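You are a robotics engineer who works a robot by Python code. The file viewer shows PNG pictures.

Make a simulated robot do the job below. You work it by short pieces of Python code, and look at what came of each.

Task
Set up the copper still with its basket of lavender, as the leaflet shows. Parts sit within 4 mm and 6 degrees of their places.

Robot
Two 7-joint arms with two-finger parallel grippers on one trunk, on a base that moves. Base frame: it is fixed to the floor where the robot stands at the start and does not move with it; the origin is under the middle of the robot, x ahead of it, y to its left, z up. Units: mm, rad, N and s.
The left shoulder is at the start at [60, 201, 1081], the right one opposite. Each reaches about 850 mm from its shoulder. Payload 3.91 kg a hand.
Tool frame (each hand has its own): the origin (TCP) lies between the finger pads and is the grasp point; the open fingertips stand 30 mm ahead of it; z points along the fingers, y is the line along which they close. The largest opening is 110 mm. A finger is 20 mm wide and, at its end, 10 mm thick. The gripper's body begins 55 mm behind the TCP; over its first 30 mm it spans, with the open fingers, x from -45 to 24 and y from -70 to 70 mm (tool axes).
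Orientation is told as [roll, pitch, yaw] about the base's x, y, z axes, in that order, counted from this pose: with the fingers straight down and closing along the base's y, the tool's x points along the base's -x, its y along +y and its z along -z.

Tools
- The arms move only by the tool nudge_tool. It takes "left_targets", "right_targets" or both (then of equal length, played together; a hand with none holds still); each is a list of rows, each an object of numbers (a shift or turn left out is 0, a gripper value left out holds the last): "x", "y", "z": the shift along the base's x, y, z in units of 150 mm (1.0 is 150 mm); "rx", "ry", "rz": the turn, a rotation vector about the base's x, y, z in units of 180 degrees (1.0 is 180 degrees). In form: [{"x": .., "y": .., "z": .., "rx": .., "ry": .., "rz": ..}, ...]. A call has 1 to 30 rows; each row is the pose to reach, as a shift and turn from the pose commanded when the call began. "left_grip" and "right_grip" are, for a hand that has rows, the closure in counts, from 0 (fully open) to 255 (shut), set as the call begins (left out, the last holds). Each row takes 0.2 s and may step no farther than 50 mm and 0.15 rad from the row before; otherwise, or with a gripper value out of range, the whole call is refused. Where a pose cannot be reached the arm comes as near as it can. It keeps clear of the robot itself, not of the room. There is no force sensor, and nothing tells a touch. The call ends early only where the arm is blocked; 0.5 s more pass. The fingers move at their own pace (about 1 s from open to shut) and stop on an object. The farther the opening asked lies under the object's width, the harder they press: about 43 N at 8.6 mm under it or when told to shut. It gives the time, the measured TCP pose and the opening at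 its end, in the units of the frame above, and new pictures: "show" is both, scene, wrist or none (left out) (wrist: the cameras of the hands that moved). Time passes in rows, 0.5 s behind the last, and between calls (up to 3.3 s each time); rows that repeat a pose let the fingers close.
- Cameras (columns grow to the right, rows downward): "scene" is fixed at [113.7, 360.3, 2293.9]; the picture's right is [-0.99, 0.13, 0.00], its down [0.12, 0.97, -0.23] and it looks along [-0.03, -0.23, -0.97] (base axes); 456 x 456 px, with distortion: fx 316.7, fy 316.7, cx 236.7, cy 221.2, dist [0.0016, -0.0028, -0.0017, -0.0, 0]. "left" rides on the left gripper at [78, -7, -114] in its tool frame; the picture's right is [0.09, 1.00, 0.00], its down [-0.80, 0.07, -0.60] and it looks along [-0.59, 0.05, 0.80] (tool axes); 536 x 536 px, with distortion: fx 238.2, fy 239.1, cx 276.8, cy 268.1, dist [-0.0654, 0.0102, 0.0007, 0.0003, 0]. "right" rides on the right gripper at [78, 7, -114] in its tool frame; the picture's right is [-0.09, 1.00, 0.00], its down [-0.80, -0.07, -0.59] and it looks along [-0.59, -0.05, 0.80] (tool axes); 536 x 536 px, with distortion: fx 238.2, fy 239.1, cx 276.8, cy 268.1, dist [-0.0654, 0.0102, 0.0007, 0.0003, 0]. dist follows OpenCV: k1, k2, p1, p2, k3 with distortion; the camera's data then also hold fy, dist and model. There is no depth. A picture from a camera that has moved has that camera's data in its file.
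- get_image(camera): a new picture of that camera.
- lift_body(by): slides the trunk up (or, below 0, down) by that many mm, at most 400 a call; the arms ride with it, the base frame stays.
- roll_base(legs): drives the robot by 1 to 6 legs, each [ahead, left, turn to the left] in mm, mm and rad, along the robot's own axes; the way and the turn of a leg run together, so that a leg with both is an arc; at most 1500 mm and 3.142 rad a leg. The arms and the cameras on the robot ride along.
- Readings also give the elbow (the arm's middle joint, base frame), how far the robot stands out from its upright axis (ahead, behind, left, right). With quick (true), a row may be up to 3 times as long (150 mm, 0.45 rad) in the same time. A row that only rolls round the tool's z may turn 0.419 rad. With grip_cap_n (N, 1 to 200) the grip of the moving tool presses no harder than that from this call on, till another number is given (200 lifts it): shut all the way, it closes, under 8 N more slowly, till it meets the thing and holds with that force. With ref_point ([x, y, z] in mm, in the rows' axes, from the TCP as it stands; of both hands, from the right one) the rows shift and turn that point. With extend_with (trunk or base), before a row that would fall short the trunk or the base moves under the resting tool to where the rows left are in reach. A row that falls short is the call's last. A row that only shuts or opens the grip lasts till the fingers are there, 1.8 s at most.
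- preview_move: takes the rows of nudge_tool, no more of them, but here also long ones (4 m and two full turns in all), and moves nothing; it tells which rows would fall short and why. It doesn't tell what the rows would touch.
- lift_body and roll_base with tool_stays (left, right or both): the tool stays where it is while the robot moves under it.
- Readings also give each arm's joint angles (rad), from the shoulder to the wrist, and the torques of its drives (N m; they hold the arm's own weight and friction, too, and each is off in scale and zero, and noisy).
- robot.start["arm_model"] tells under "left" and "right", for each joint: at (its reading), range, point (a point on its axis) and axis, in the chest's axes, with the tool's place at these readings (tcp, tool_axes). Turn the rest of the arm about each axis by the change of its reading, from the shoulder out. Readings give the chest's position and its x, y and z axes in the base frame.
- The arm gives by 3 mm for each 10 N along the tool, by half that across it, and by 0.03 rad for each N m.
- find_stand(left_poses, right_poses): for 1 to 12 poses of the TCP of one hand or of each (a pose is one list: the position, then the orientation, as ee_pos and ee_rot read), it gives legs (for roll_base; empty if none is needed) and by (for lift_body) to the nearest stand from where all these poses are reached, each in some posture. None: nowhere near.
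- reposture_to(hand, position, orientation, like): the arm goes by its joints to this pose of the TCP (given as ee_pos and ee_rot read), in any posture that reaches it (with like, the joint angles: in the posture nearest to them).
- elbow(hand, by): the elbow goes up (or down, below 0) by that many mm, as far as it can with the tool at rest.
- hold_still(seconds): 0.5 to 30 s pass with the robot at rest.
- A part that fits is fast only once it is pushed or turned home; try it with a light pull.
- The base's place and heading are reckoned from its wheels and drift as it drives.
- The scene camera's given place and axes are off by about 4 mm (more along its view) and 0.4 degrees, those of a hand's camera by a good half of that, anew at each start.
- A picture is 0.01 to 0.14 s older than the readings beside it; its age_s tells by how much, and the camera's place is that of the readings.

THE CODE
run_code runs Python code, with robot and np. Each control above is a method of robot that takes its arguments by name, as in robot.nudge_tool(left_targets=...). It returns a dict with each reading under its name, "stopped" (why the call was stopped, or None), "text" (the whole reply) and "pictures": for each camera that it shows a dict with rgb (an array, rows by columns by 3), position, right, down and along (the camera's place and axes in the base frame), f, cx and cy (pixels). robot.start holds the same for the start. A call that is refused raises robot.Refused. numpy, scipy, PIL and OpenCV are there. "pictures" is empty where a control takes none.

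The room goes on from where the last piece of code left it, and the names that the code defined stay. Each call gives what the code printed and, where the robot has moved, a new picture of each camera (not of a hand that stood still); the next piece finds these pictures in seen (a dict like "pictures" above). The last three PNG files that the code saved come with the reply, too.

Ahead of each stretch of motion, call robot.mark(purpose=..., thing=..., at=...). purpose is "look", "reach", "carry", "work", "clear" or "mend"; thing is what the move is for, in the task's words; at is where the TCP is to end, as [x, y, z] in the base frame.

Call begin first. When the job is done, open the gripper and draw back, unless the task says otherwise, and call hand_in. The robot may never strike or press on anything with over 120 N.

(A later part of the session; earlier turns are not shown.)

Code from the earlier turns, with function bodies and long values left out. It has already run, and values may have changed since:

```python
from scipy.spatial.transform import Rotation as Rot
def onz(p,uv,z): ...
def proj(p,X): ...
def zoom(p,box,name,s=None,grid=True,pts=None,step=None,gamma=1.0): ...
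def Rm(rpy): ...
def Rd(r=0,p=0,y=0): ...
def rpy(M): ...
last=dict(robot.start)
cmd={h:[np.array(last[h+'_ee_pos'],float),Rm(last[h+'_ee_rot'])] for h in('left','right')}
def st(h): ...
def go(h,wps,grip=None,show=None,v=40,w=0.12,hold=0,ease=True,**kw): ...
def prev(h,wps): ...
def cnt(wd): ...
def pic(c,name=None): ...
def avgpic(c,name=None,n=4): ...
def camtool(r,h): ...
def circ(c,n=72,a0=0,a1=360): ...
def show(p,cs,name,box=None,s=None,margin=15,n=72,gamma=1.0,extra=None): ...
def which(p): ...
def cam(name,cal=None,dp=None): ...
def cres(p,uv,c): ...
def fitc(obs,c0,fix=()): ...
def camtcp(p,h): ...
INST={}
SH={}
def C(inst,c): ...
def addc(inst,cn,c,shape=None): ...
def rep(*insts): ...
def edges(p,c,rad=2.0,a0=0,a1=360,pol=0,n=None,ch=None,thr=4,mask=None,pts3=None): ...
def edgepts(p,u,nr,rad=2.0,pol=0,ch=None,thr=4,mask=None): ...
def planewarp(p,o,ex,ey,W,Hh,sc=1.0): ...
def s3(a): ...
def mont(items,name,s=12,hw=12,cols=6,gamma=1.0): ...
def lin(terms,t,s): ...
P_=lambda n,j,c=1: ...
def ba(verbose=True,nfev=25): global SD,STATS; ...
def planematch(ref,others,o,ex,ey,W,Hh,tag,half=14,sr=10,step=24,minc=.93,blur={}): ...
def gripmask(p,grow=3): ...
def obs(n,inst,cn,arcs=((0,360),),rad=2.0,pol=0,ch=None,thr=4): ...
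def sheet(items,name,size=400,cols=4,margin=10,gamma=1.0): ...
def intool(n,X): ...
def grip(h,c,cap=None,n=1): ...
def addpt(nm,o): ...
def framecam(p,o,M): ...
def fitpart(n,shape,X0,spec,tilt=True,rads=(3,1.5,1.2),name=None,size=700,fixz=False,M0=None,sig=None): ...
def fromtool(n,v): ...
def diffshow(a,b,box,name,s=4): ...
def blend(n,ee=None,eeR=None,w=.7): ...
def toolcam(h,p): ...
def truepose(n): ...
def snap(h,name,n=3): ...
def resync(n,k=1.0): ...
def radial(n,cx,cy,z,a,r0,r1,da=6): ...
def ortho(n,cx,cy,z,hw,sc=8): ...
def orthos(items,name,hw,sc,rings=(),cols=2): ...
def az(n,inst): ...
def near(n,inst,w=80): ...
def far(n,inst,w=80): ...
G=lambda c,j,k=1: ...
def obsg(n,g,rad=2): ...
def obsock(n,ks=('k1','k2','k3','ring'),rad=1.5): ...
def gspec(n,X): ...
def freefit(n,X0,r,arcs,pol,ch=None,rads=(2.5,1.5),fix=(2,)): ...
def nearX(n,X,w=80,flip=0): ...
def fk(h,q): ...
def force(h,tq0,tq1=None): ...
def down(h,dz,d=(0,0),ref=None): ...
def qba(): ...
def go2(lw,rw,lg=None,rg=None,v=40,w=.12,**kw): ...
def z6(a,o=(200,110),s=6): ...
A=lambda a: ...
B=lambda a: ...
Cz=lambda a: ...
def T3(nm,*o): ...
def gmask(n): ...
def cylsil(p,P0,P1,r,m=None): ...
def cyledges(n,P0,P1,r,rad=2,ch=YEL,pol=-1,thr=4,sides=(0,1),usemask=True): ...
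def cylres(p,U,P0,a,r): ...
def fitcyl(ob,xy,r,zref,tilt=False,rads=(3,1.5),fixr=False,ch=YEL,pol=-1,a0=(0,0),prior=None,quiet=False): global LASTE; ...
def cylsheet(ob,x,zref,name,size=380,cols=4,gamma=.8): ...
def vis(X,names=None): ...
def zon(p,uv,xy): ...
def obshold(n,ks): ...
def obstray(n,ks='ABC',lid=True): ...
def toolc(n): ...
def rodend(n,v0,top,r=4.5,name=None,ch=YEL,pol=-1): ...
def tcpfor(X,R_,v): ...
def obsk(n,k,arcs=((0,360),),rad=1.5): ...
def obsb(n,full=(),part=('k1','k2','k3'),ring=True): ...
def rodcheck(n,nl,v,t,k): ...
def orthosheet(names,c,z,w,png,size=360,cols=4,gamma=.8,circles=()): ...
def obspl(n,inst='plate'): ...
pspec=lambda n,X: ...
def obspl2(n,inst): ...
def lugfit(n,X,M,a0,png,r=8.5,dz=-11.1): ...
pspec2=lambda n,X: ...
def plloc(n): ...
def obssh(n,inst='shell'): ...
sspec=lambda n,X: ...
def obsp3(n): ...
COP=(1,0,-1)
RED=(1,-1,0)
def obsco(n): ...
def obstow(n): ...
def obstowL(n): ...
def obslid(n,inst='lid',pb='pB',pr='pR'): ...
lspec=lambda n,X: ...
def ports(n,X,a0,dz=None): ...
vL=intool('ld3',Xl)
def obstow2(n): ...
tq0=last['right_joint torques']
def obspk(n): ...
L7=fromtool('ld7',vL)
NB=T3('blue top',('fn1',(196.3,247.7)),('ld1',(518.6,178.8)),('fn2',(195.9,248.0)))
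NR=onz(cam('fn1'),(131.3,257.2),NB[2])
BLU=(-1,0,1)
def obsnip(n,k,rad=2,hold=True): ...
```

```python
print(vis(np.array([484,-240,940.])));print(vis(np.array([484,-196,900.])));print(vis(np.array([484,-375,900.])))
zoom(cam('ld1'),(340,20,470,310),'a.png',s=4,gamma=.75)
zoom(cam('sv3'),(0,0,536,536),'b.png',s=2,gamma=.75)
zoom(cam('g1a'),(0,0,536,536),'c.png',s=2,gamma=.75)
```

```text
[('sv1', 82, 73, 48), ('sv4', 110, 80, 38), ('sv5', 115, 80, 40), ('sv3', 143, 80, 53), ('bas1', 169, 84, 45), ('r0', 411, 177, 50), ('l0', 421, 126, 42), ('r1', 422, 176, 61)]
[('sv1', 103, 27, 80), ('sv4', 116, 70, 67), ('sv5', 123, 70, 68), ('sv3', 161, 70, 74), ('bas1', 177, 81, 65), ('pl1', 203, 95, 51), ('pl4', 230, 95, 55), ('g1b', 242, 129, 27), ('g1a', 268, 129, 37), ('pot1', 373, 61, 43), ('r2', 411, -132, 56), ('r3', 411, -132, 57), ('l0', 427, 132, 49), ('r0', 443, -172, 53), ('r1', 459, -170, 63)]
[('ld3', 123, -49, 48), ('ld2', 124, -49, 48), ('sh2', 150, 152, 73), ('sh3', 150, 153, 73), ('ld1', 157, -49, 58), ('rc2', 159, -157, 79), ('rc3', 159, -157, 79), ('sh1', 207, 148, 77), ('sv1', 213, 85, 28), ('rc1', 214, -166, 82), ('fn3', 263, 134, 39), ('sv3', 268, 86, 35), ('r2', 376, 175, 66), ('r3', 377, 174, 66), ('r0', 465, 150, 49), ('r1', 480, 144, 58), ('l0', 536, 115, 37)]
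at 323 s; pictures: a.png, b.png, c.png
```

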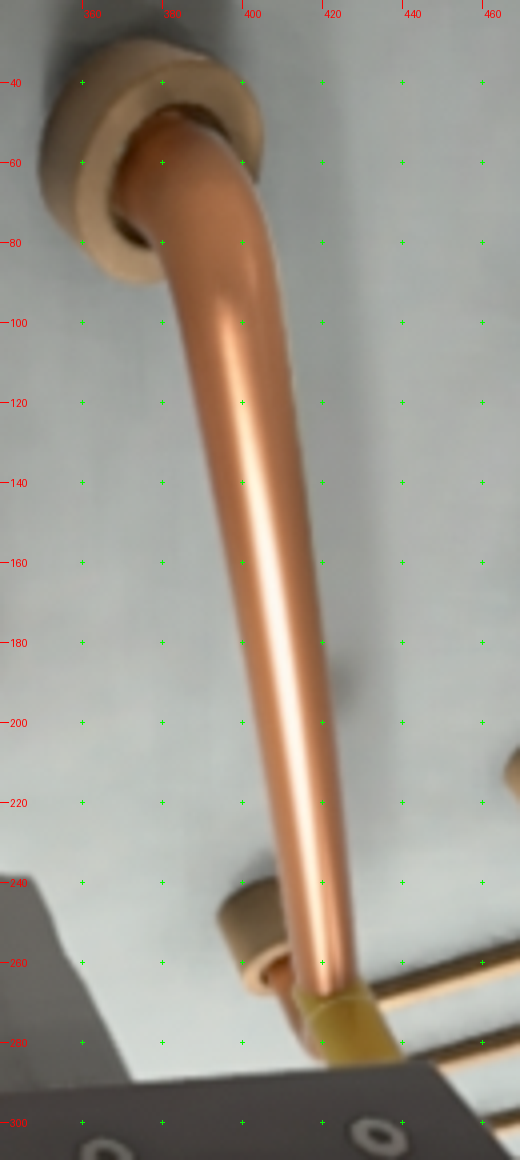

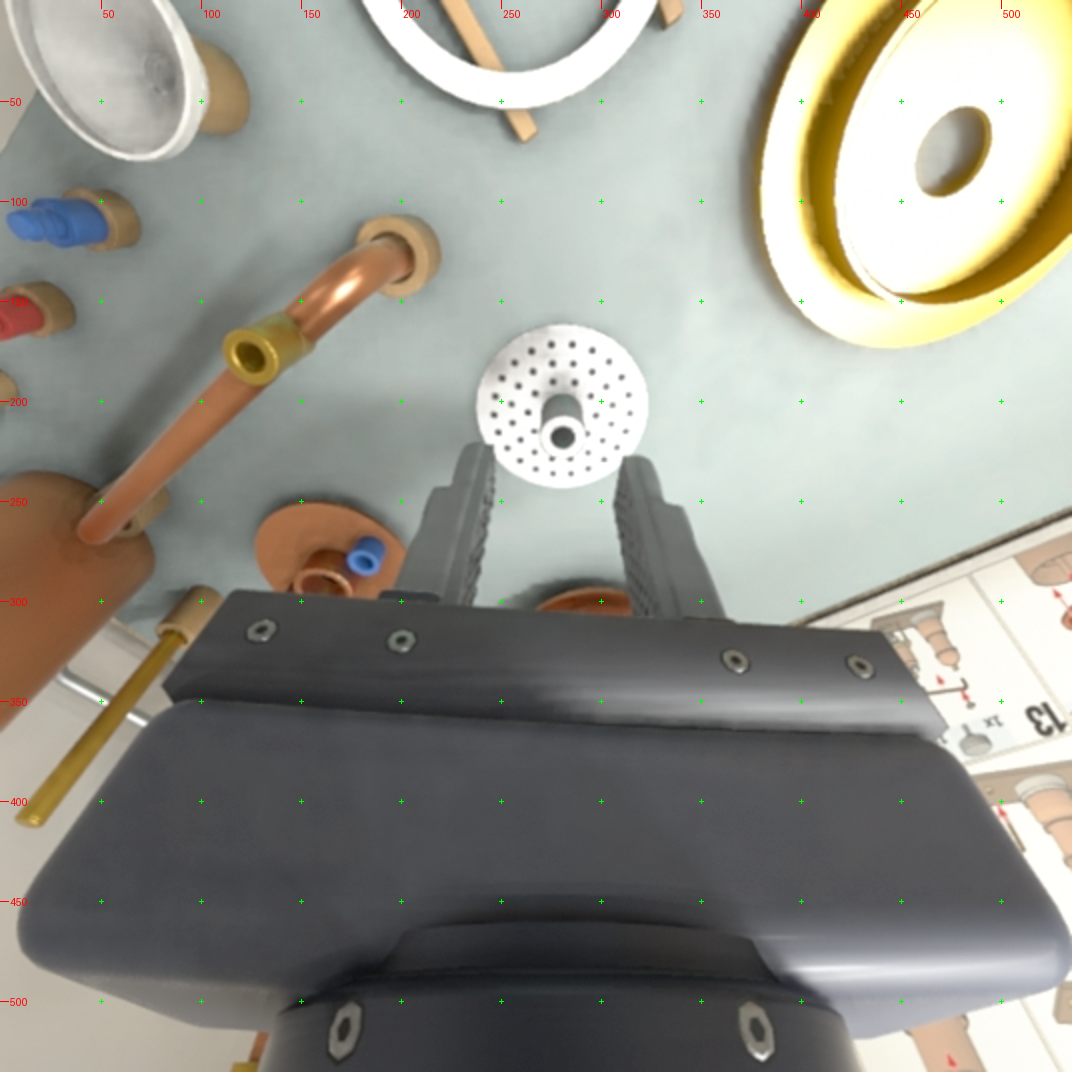

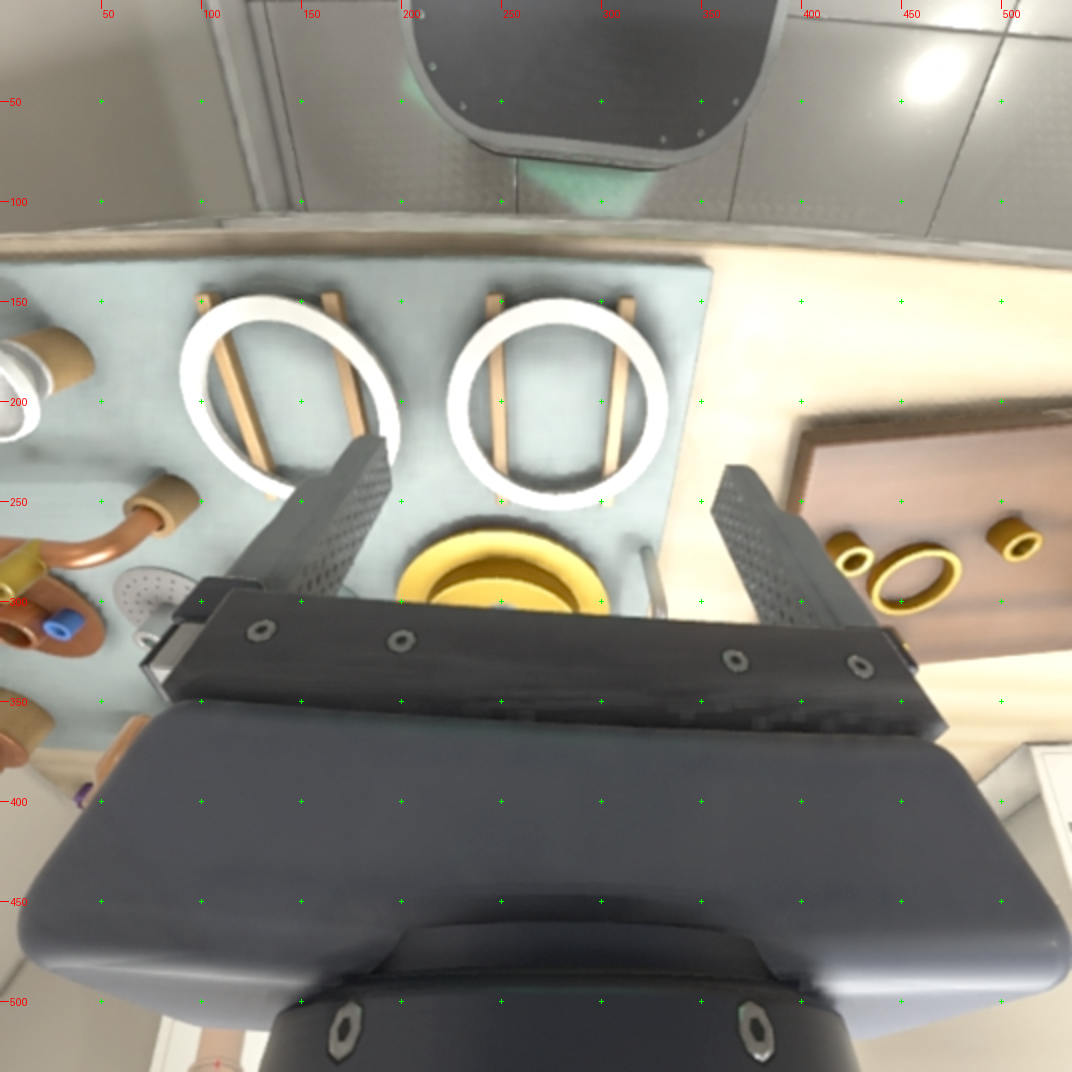

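```python
NBc=INST['nB'][1][:2].copy();NRc=INST['nR'][1][:2].copy()
def fwd(y): return np.array([np.cos(np.radians(y)),np.sin(np.radians(y))])
Rn=Rd(0,-8,-10);GN=NBc-3.4*fwd(-10);p0=cmd['right'][0].copy()
r=go('right',[(p0+[0,0,66],None,18),(p0+[-3,-22,82],None,22)])
snap('right','ld10');snap('left','lp24')
robot.mark(purpose='reach',thing='blue nipple',at=[*GN,906.8])
wps=[([455,-60,1170],Rd(0,-12,40)),([GN[0],GN[1]+15,1000],Rn,34),([*GN,945],Rn,18)]
prev('right',wps+[([*GN,906.8],Rn)])
r=go('right',wps,grip=cnt(30))
snap('right','nb1');obsnip('nb1','nB',3);obsnip('nb1','nR',3);qba();obsnip('nb1','nB');obsnip('nb1','nR');qba();print(truepose('nb1')[0]-cmd['right'][0])
sheet([('nb1','nB'),('nb1','nR')],'a.png',size=450,gamma=.75,margin=6)
zoom(cam('ld10'),(190,60,380,260),'b.png',s=5,gamma=.8)
```

```text
right pos [ 493.6  149.7 1212.5] rpy° [  0.23 -14.73  77.35] w 42.5 err [ 1.16 -0.44 -1.28] | q [-0.56, 0.76, 0.45, 1.16, -0.42, 1.34, -0.34] elbow [317.1, -170.4, 1412.5] chest [61.6, 2.0, 1136.3] stopped None t 324.4
ld10 true-cmd [ 1.3  -1.17 -1.03] rot [-2.51  2.16 -0.79] tq [-3.62, -13.4, 3.29, -6.27, 0.19, -0.01, -0.02]
lp24 true-cmd [-0.17  0.86 -1.33] rot [-0.31 -4.17  0.86] tq [0.41, 0.63, 2.81, -6.48, 0.25, -0.46, -0.08]
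every row is in reach
right pos [ 415.8 -294.8  944.8] rpy° [-0.4  -7.85 -9.97] w 30.0 err [-1.27 -0.48 -0.2 ] | q [0.06, 0.39, -0.25, 2.25, -0.71, 0.35, 0.52] elbow [249.9, -314.0, 1426.2] chest [60.8, 1.2, 1135.3] stopped None t 329.1
nb1 true-cmd [-1.83 -0.39  0.04] rot [-6.07  3.85 -0.69] tq [-2.83, -7.78, 1.34, -2.82, 0.06, -0.01, 0.05]
[-1.01 -0.38 -0.19]
at 329 s; pictures: scene, right, a.png, b.png
```

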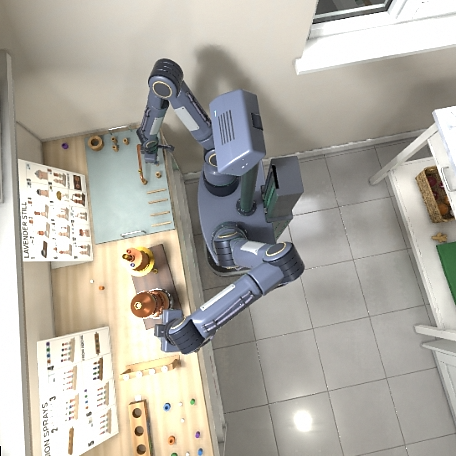

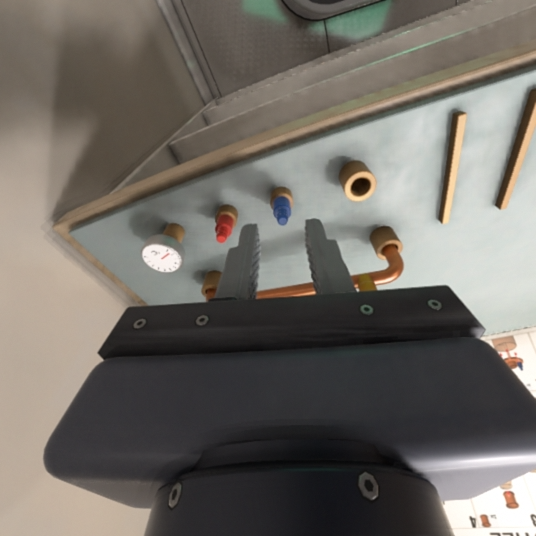

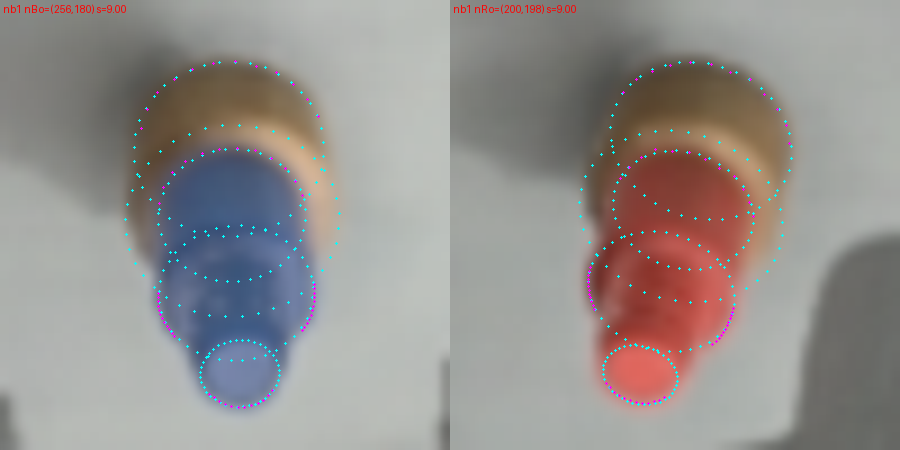

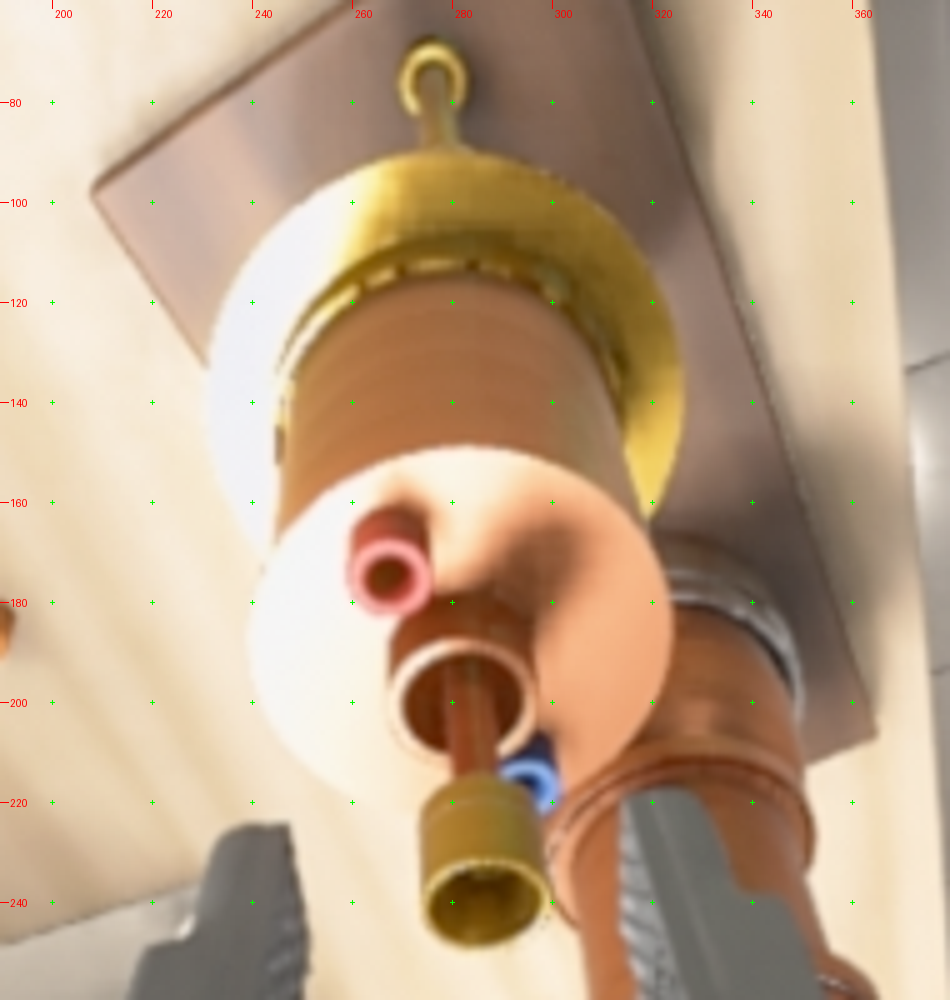

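```python
INST['lid2']=['lid',np.array([497.5,178.1,1100.5])];dzp=C('pB','in')[2]-INST['lid'][1][2]
INST['pB2']=[INST['pB'][0],np.r_[INST['lid2'][1][:2]+27.05*fwd(101),1100.5+INST['pB'][1][2]-INST['lid'][1][2]]]
INST['pR2']=[INST['pR'][0],np.r_[INST['lid2'][1][:2]-27.05*fwd(101),INST['pB2'][1][2]]]
obspk('ld10');obstowL('lp24');qba()
for it in range(2):
    for n in('ld9','ld10'):
        obs(n,'lid2','out',arcs=near(n,'lid2',70),pol=(-1 if n=='ld10' else 0),rad=2);obs(n,'lid2','hin',arcs=near(n,'lid2',100),pol=1,rad=2);obs(n,'pR2','in',pol=1,rad=2);obs(n,'pB2','in',arcs=((140,300),),pol=1,rad=2)
    obs('lp24','lid2','out',arcs=near('lp24','lid2',100),pol=-1,rad=2);obs('lp24','pB2','in',pol=1,rad=1.5);obs('lp24','lid2','hin',pol=1,rad=1.5,arcs=near('lp24','lid2',90))
    qba()
rep('lid2','pB2','pR2');d=INST['pB2'][1]-INST['pR2'][1];print('az',np.degrees(np.arctan2(d[1],d[0])),np.linalg.norm(d))
sheet([(n,['lid2','pB2','pR2']) for n in('ld9','ld10','lp24')],'b.png',size=520,gamma=.8)
resync('nb1',.8);NBc=INST['nB'][1][:2].copy();GN=NBc-3.4*fwd(-10);rep('nB')
r=go('right',[([*GN,925],Rn,12),([*GN,906.8],Rn,9)])
snap('right','nb2');obsnip('nb2','nB');obsnip('nb2','nR');qba()
off=intool('nb2',[*NBc,882]);print('nipple in tool',off,'want',(np.r_[NBc,882]-np.r_[GN,906.8])@Rn,truepose('nb2')[0])
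if abs(off[1])<1.3 and abs(off[2]-25)<1.8:
    grip('right',255,cap=14)
    snap('right','nb3');obsnip('nb3','nR');qba()
    zoom(cam('nb3'),(240,180,330,270),'a.png',s=9,gamma=.75)
```

```text
lid2 xy [497.67 178.08] sd [0.21 0.26] {'out': (1100.6, 41.0), 'hub': (1116.6, 14.2), 'hin': (1116.6, 11.5)}
pB2 xy [492.6  204.55] sd [0.24 0.3 ] {'out': (1112.5, 7.0), 'in': (1112.5, 4.7)}
pR2 xy [503.28 152.05] sd [0.33 0.69] {'out': (1112.0, 7.0), 'in': (1112.0, 4.7)}
az 101.495694564745 53.58544102060645
resync [-0.81 -0.29 -0.16] [-5.88  3.25 -0.32]
nB xy [ 420.37 -294.88] sd [0.18 0.19] {'top': (899.7, 3.2), 'sh': (887.6, 6.5), 'base': (874.5, 6.6), 'htop': (875.7, 9.5), 'hbot': (862.3, 8.9)}
right pos [ 419.2 -295.5  905.2] rpy° [-0.4  -7.85 -9.97] w 30.0 err [ 2.18 -1.21 -1.6 ] | q [0.02, 0.54, -0.35, 2.24, -0.78, 0.19, 0.6] elbow [295.0, -303.8, 1403.6] chest [61.0, 1.2, 1135.3] stopped None t 330.6
nb2 true-cmd [ 1.42 -0.77 -1.16] rot [-6.03  4.14 -0.49] tq [-3.41, -9.09, 0.68, -1.91, 0.02, -0.03, 0.07]
few edges nb2 nR top
nipple in tool [ 1.69 -0.1  24.  ] want [ 0.08 -0.   25.03] [ 418.83 -294.37  906.  ]
right pos [ 417.9 -293.4  905.7] rpy° [ -0.11  -8.08 -10.08] w 12.1 err [ 0.88  0.89 -1.1 ] | q [0.03, 0.54, -0.35, 2.24, -0.78, 0.19, 0.6] elbow [294.6, -305.7, 1405.2] chest [60.9, 1.2, 1135.3] stopped None t 333.1
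nb3 true-cmd [ 0.15  0.53 -0.76] rot [-1.89 -0.47 -1.71] tq [-3.48, -8.68, 0.67, -1.69, -0.01, -0.05, 0.05]
at 333 s; pictures: scene, right, b.png, a.png
```

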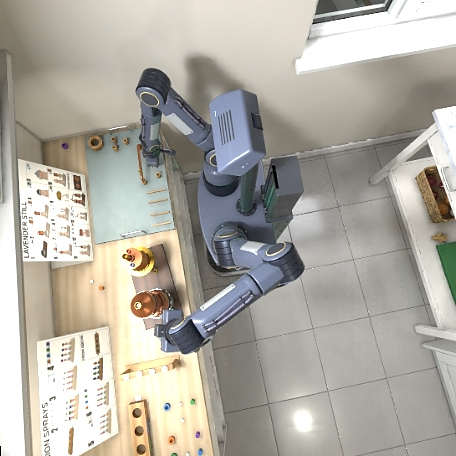

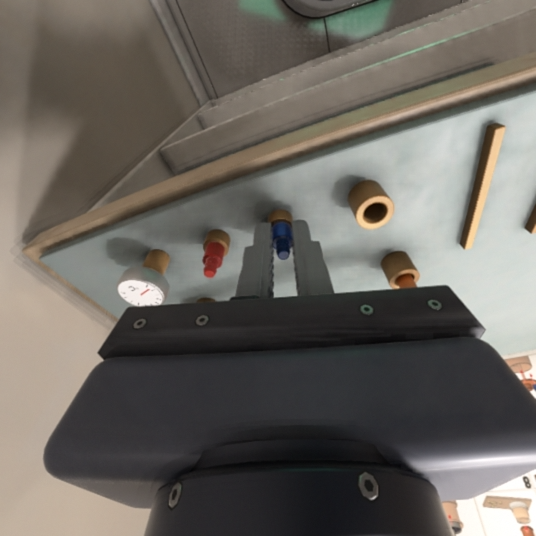

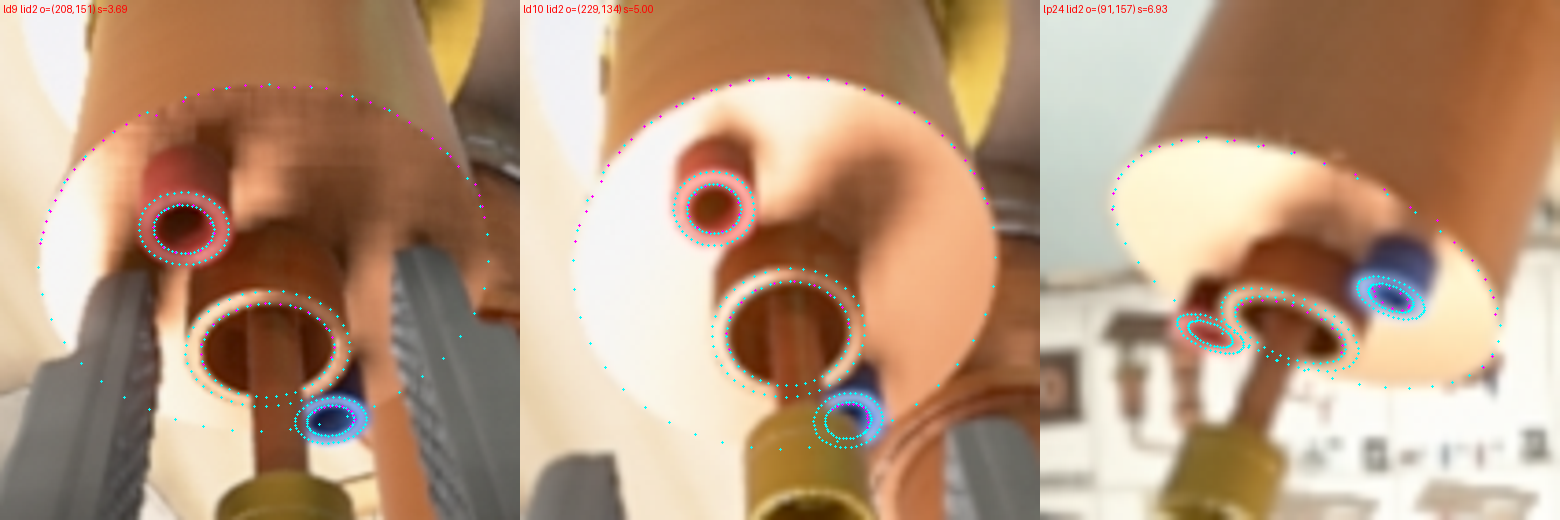

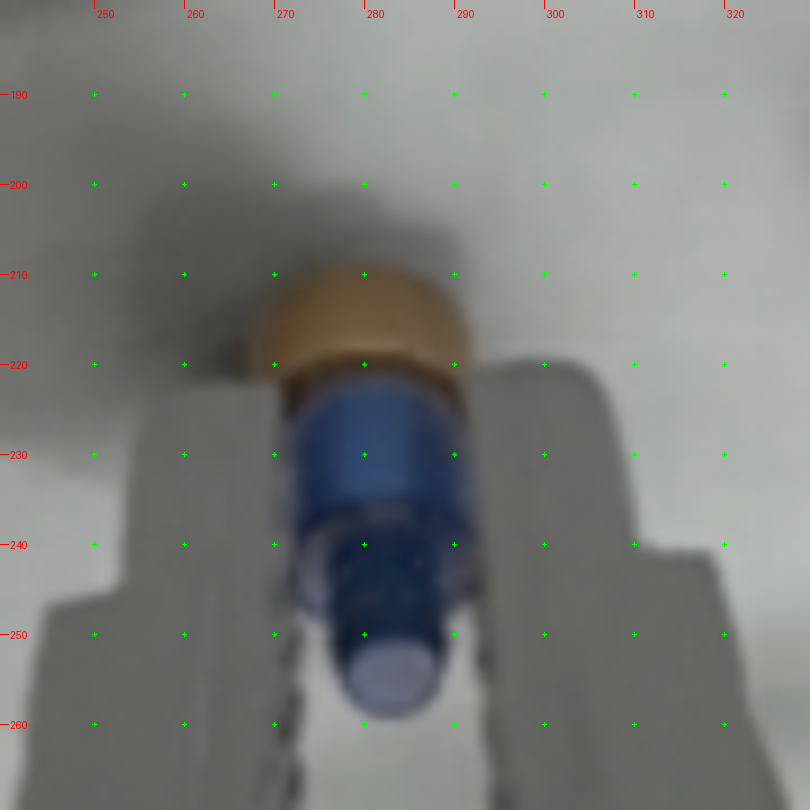

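```python
robot.mark(purpose='carry',thing='blue nipple into the blue port',at=[492,207,1144])
p0=cmd['right'][0].copy()
r=go('right',[(p0+[0,0,18],None,8),(p0+[0,6,60],None,18)])
snap('right','nb4')
vN=intool('nb2',INST['nB'][1]);nN=np.array([0,0,1.])@truepose('nb3')[1];print(vN,intool('nb3',INST['nB'][1]))
q=cam('nb4');X=fromtool('nb4',intool('nb3',INST['nB'][1]))
u=np.vstack([proj(q,circ([*X[:2],X[2]+dz,r_],24)) for dz,r_ in((0,3.2),(-12.1,6.5),(-25.2,6.5),(-37,3.7))])
zoom(q,(255,200,310,265),'a.png',s=14,gamma=.7,pts=u,grid=False);zoom(q,(255,200,310,265),'b.png',s=14,gamma=.7)
```

```text
right pos [ 417.5 -288.5  967.5] rpy° [-0.11 -8.08 -9.97] w 12.1 err [ 0.48 -0.21  0.7 ] | q [0.05, 0.32, -0.21, 2.24, -0.66, 0.43, 0.49] elbow [227.7, -317.2, 1435.8] chest [60.8, 1.2, 1135.3] stopped None t 335.0
nb4 true-cmd [0.49 0.02 0.94] rot [-2.18 -0.52  0.22] tq [-1.91, -7.17, 1.69, -3.32, 0.08, 0.03, -0.02]
[-0.73 -0.24  6.46] [-1.94 -0.89  7.07]
at 335 s; pictures: scene, right, a.png, b.png
```

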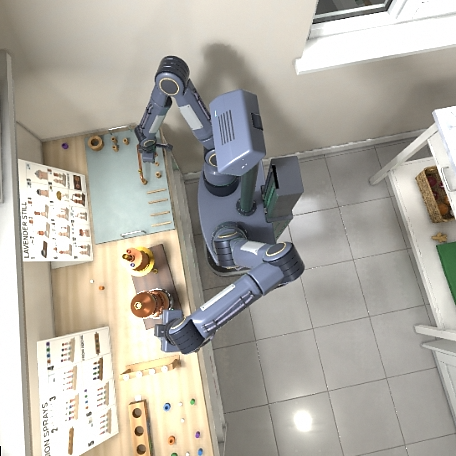

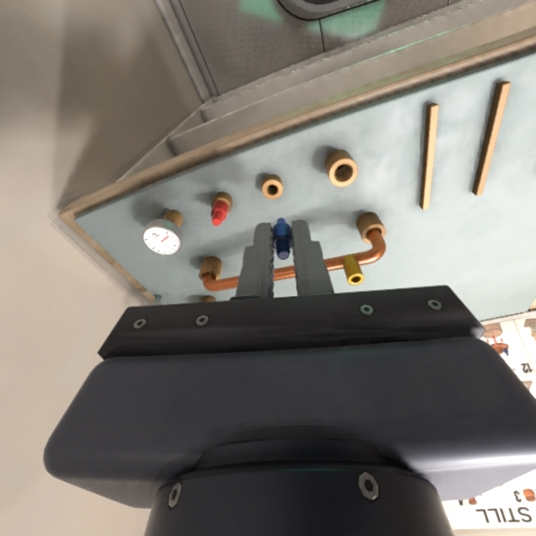

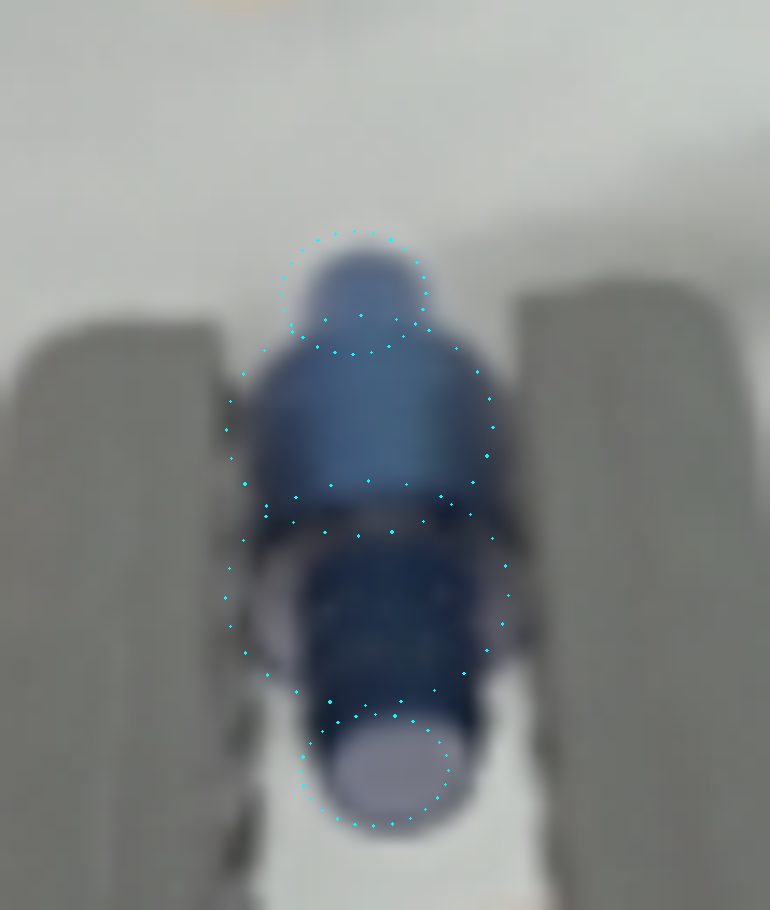

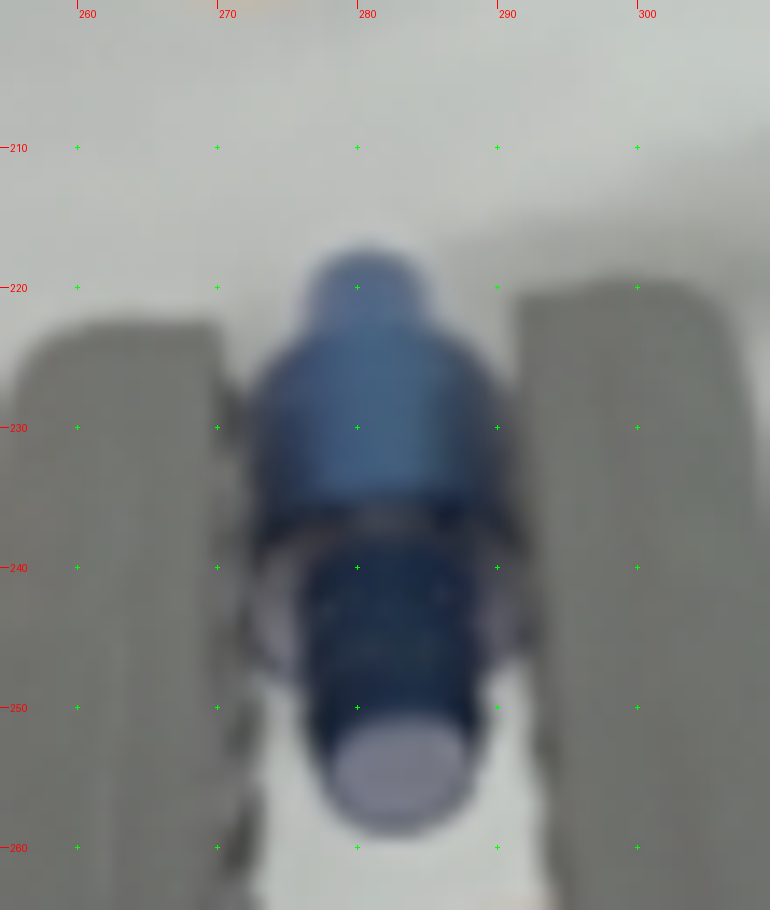

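```python
vN=np.array([-1.94,0,7.07]);vTip=vN-nN*36
t4,R4=truepose('nb3');Rp=Rot.from_rotvec([0,0,np.radians(-68.5)]).as_matrix()@R4
PB=C('pB2','in')[:3].copy();tg=tcpfor([*PB[:2],PB[2]+4.5],Rp,vTip);print(tg,rpy(Rp))
wps=[([412,-150,1090],Rd(0,-8,-22),32),([410,90,1195],Rd(0,-8,-60),34),([445,205,1192],Rp,26),([tg[0]-6,tg[1]+4,1182],Rp,16),(tg+[0,.5,10],Rp,9),(tg,Rp,7)]
prev('right',wps)
```

```text
[ 492.02  207.44 1159.75] [-0.   -0.14 -1.37]
every row is in reach
at 335 s; pictures: scene
```

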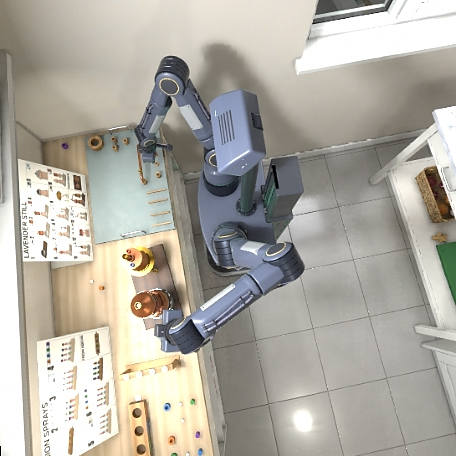

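```python
r=go('right',wps)
snap('right','nb5');snap('left','lp25')
zoom(cam('nb5'),(200,130,360,300),'a.png',s=6,gamma=.8)
zoom(cam('lp25'),(60,130,220,290),'b.png',s=6)
```

```text
right pos [ 492.   208.  1159.3] rpy° [ -0.4   -8.37 -78.27] w 12.0 err [-0.02  0.56 -0.45] | q [-0.92, 1.15, 0.02, 0.67, -0.32, 1.71, 2.31] elbow [305.3, -18.8, 1348.4] chest [61.5, 2.1, 1137.0] stopped None t 341.2
nb5 true-cmd [ 0.01  1.06 -0.44] rot [-5.04  4.93  4.73] tq [-3.1, -17.22, 0.77, -6.1, -0.09, 0.14, -0.02]
lp25 true-cmd [ 0.11  0.4  -0.87] rot [-0.61 -3.81  0.5 ] tq [0.11, 0.36, 2.89, -6.3, 0.27, -0.48, -0.09]
at 341 s; pictures: scene, right, a.png, b.png
```

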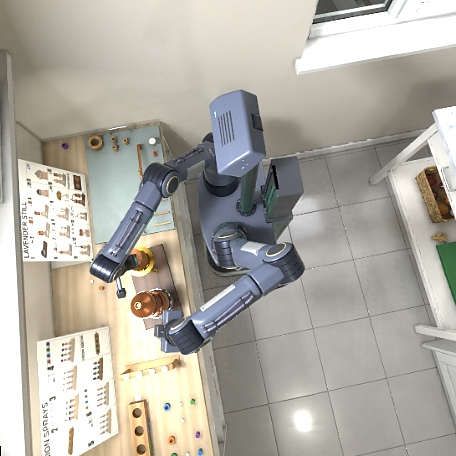

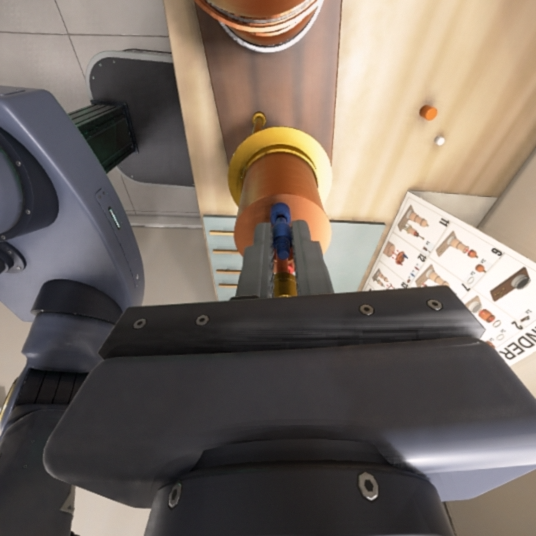

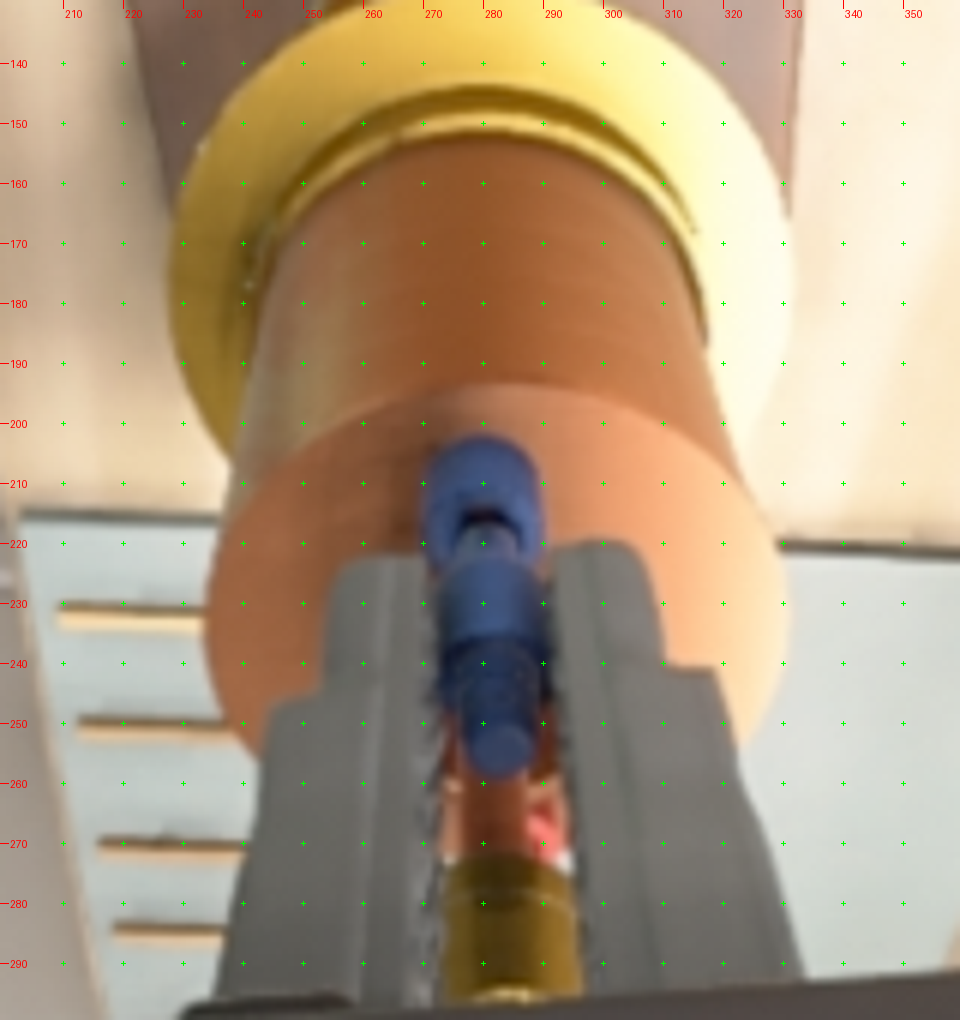

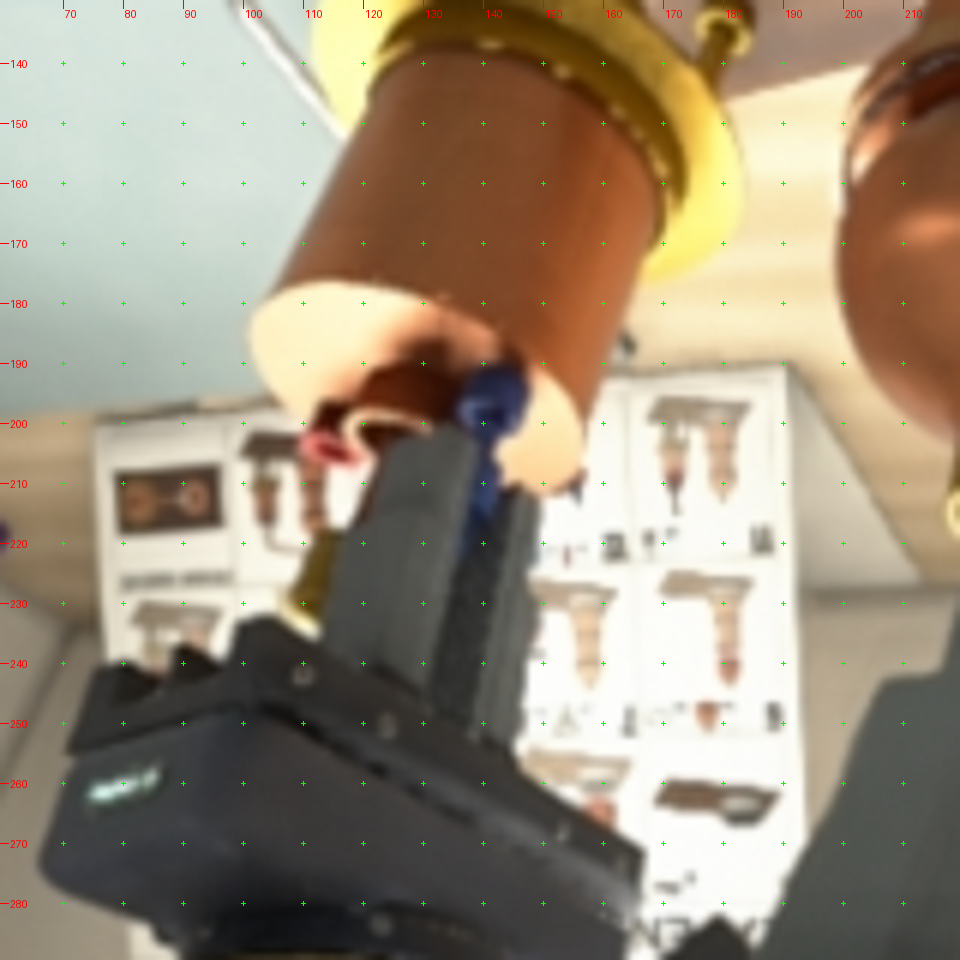

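```python
def obsnb(n):
    a=az(n,'plate3');obs(n,'plate3','out',arcs=((a-100,a+100),),pol=0,rad=2);obsk(n,'k2',near(n,'k2',100))
    a=az(n,'lid2');obs(n,'lid2','out',arcs=((a+10,a+100),(a-100,a-10)),pol=0,rad=2)
obsnb('nb5');obs('nb5','pB2','in',arcs=near('nb5','pB2',70),pol=1,rad=1.5);obstowL('lp25');obs('lp25','lid2','out',arcs=near('lp25','lid2',100),pol=-1,rad=2);qba();rep('lid2','pB2')
E=fromtool('nb5',vTip);print('tip',E,'top',fromtool('nb5',vN),'port',C('pB2','in'))
for n,png,box,s in(('nb5','a.png',(258,195,303,240),18),('lp25','b.png',(125,180,160,220),20)):
    p=cam(n);u=np.vstack([proj(p,circ(C('pB2',c),30)) for c in('in','out')]+[proj(p,circ([*E,3.3],20))])
    zoom(p,box,png,s=s,pts=u,grid=False,gamma=.6)
```

```text
lid2 xy [497.59 178.1 ] sd [0.18 0.21] {'out': (1100.6, 41.0), 'hub': (1116.6, 14.2), 'hin': (1116.6, 11.5)}
pB2 xy [492.48 204.51] sd [0.2  0.25] {'out': (1112.6, 7.0), 'in': (1112.6, 4.7)}
tip [ 492.56  205.74 1116.44] top [ 492.77  205.93 1152.44] port [ 492.48  204.51 1112.56    4.67]
at 341 s; pictures: a.png, b.png
```

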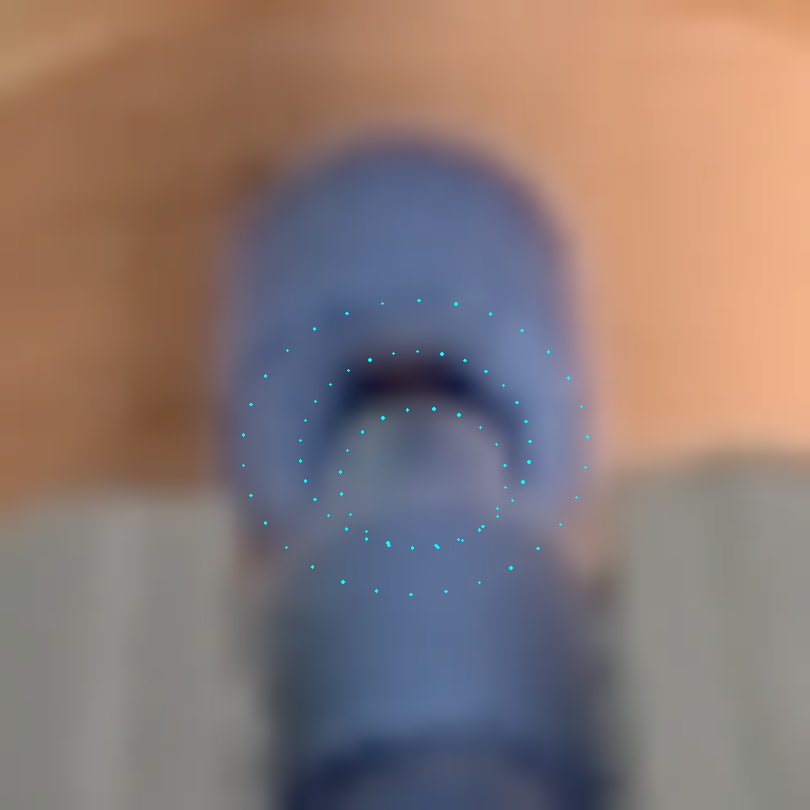

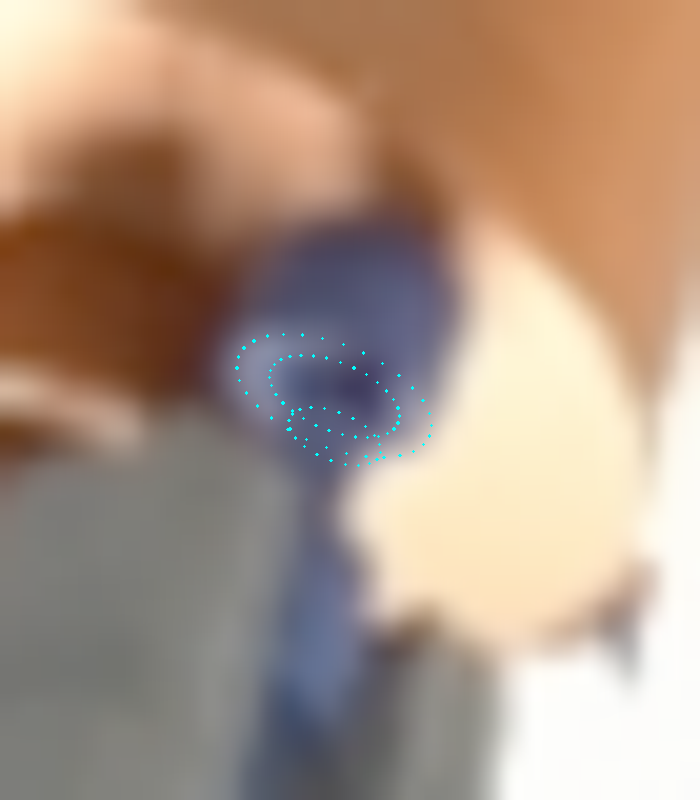

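```python
tq0=last['right_joint torques'];p0=cmd['right'][0].copy()
r=go('right',[(p0+[-.1,-1.2,-1.5],None,2),(p0+[-.1,-1.2,-10],None,4.5)],ease=False);f=force('right',tq0)
if f[2]<4:
    robot.mark(purpose='work',thing='blue nipple: press home',at=[492,206,1144])
    f=down('right',9.7,(0,0),ref=tq0)
snap('right','nb6');obsnb('nb6');qba()
print('tip',fromtool('nb6',vTip),'top',fromtool('nb6',vN))
zoom(cam('nb6'),(250,190,315,270),'a.png',s=11,gamma=.6,grid=False);diffshow('nb5','nb6',(220,140,340,300),'b.png',5)
```

```text
right pos [ 492.1  206.5 1148.8] rpy° [ -0.52  -8.37 -78.27] w 12.0 err [ 0.18  0.26 -0.95] | q [-0.92, 1.14, 0.02, 0.71, -0.32, 1.68, 2.32] elbow [308.4, -21.2, 1353.3] chest [61.6, 2.2, 1137.0] stopped None t 342.2
force on tool ~ [ 0.2  0.1 -0.1] moment [0.12 0.15 0.05]
right pos [ 492.4  206.8 1145.2] rpy° [ -0.17  -8.14 -78.38] w 12.0 err [0.48 0.56 5.15] | q [-0.92, 1.13, 0.02, 0.74, -0.32, 1.65, 2.32] elbow [305.9, -25.3, 1355.1] chest [61.3, 2.3, 1137.6] stopped None t 342.9
moved -3.6
force on tool ~ [ 0.9  1.4 10.3] moment [0.19 0.14 0.04]
nb6 true-cmd [0.29 0.89 5.14] rot [-0.86  2.25  3.2 ] tq [-1.88, -11.59, -0.1, -2.81, -0.11, 0.35, 0.03]
tip [ 492.43  204.43 1102.11] top [ 492.57  204.5  1138.11]
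at 343 s; pictures: scene, right, a.png, b.png
```

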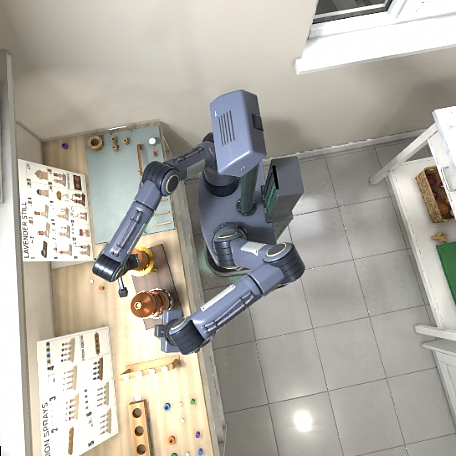

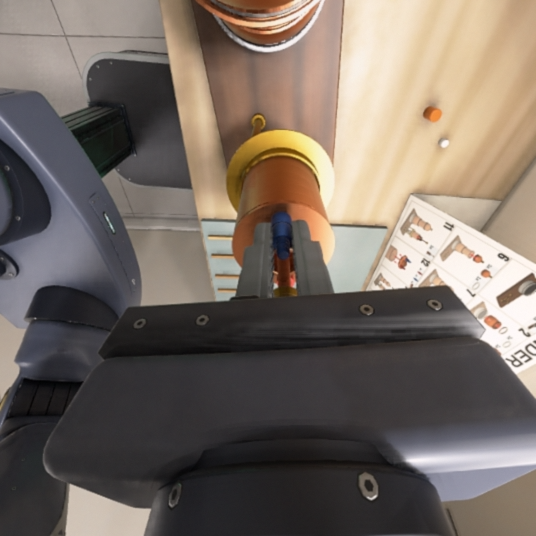

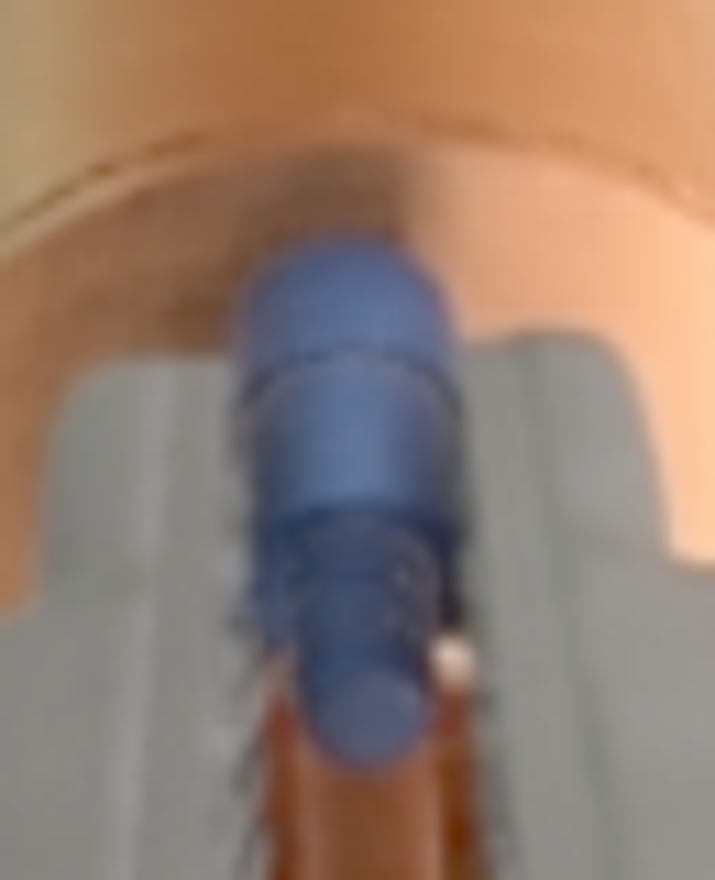

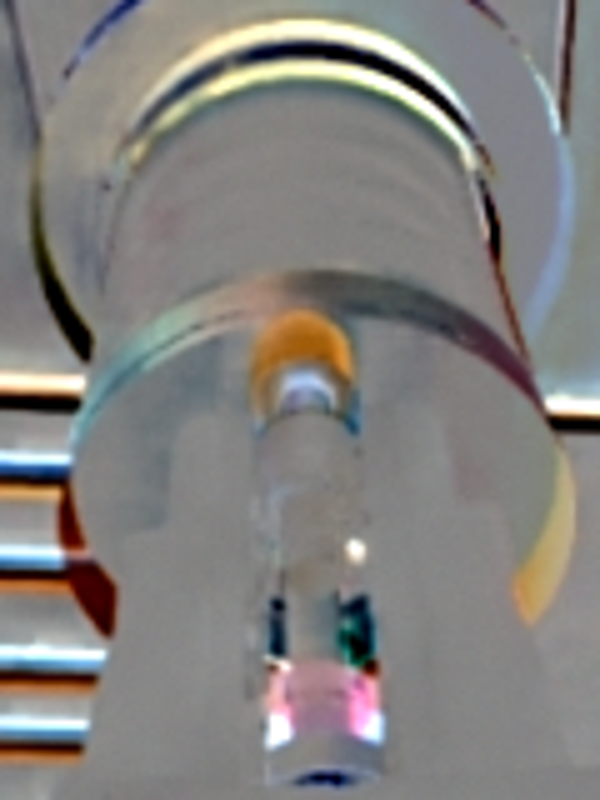

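```python
robot.mark(purpose='work',thing='blue nipple: light pull',at=[492,206,1147])
f=down('right',-8,(0,0),ref=tq0)
snap('right','nb7');snap('left','lp26')
zoom(cam('nb7'),(250,190,315,270),'a.png',s=11,gamma=.6,grid=False);diffshow('nb6','nb7',(220,140,340,300),'b.png',5)
zoom(cam('lp26'),(90,160,180,240),'c.png',s=9,grid=False)
```

```text
right pos [ 492.2  206.4 1146.8] rpy° [ -0.63  -8.19 -78.27] w 12.0 err [ 0.28  0.16 -1.25] | q [-0.92, 1.13, 0.01, 0.73, -0.32, 1.66, 2.32] elbow [310.3, -22.9, 1353.1] chest [60.3, 1.8, 1135.4] stopped None t 343.6
moved 1.6
force on tool ~ [-0.4 -0.5 -2.6] moment [ 0.41 -0.13  0.03]
nb7 true-cmd [ 0.42  0.6  -1.14] rot [-3.25  8.61  3.79] tq [-3.37, -17.72, 0.73, -6.86, -0.3, 0.5, -0.02]
lp26 true-cmd [ 1.21  0.98 -0.62] rot [-1.01 -3.85  2.51] tq [0.65, 0.35, 3.15, -6.32, 0.31, -0.48, -0.08]
at 344 s; pictures: scene, a.png, b.png, c.png
```

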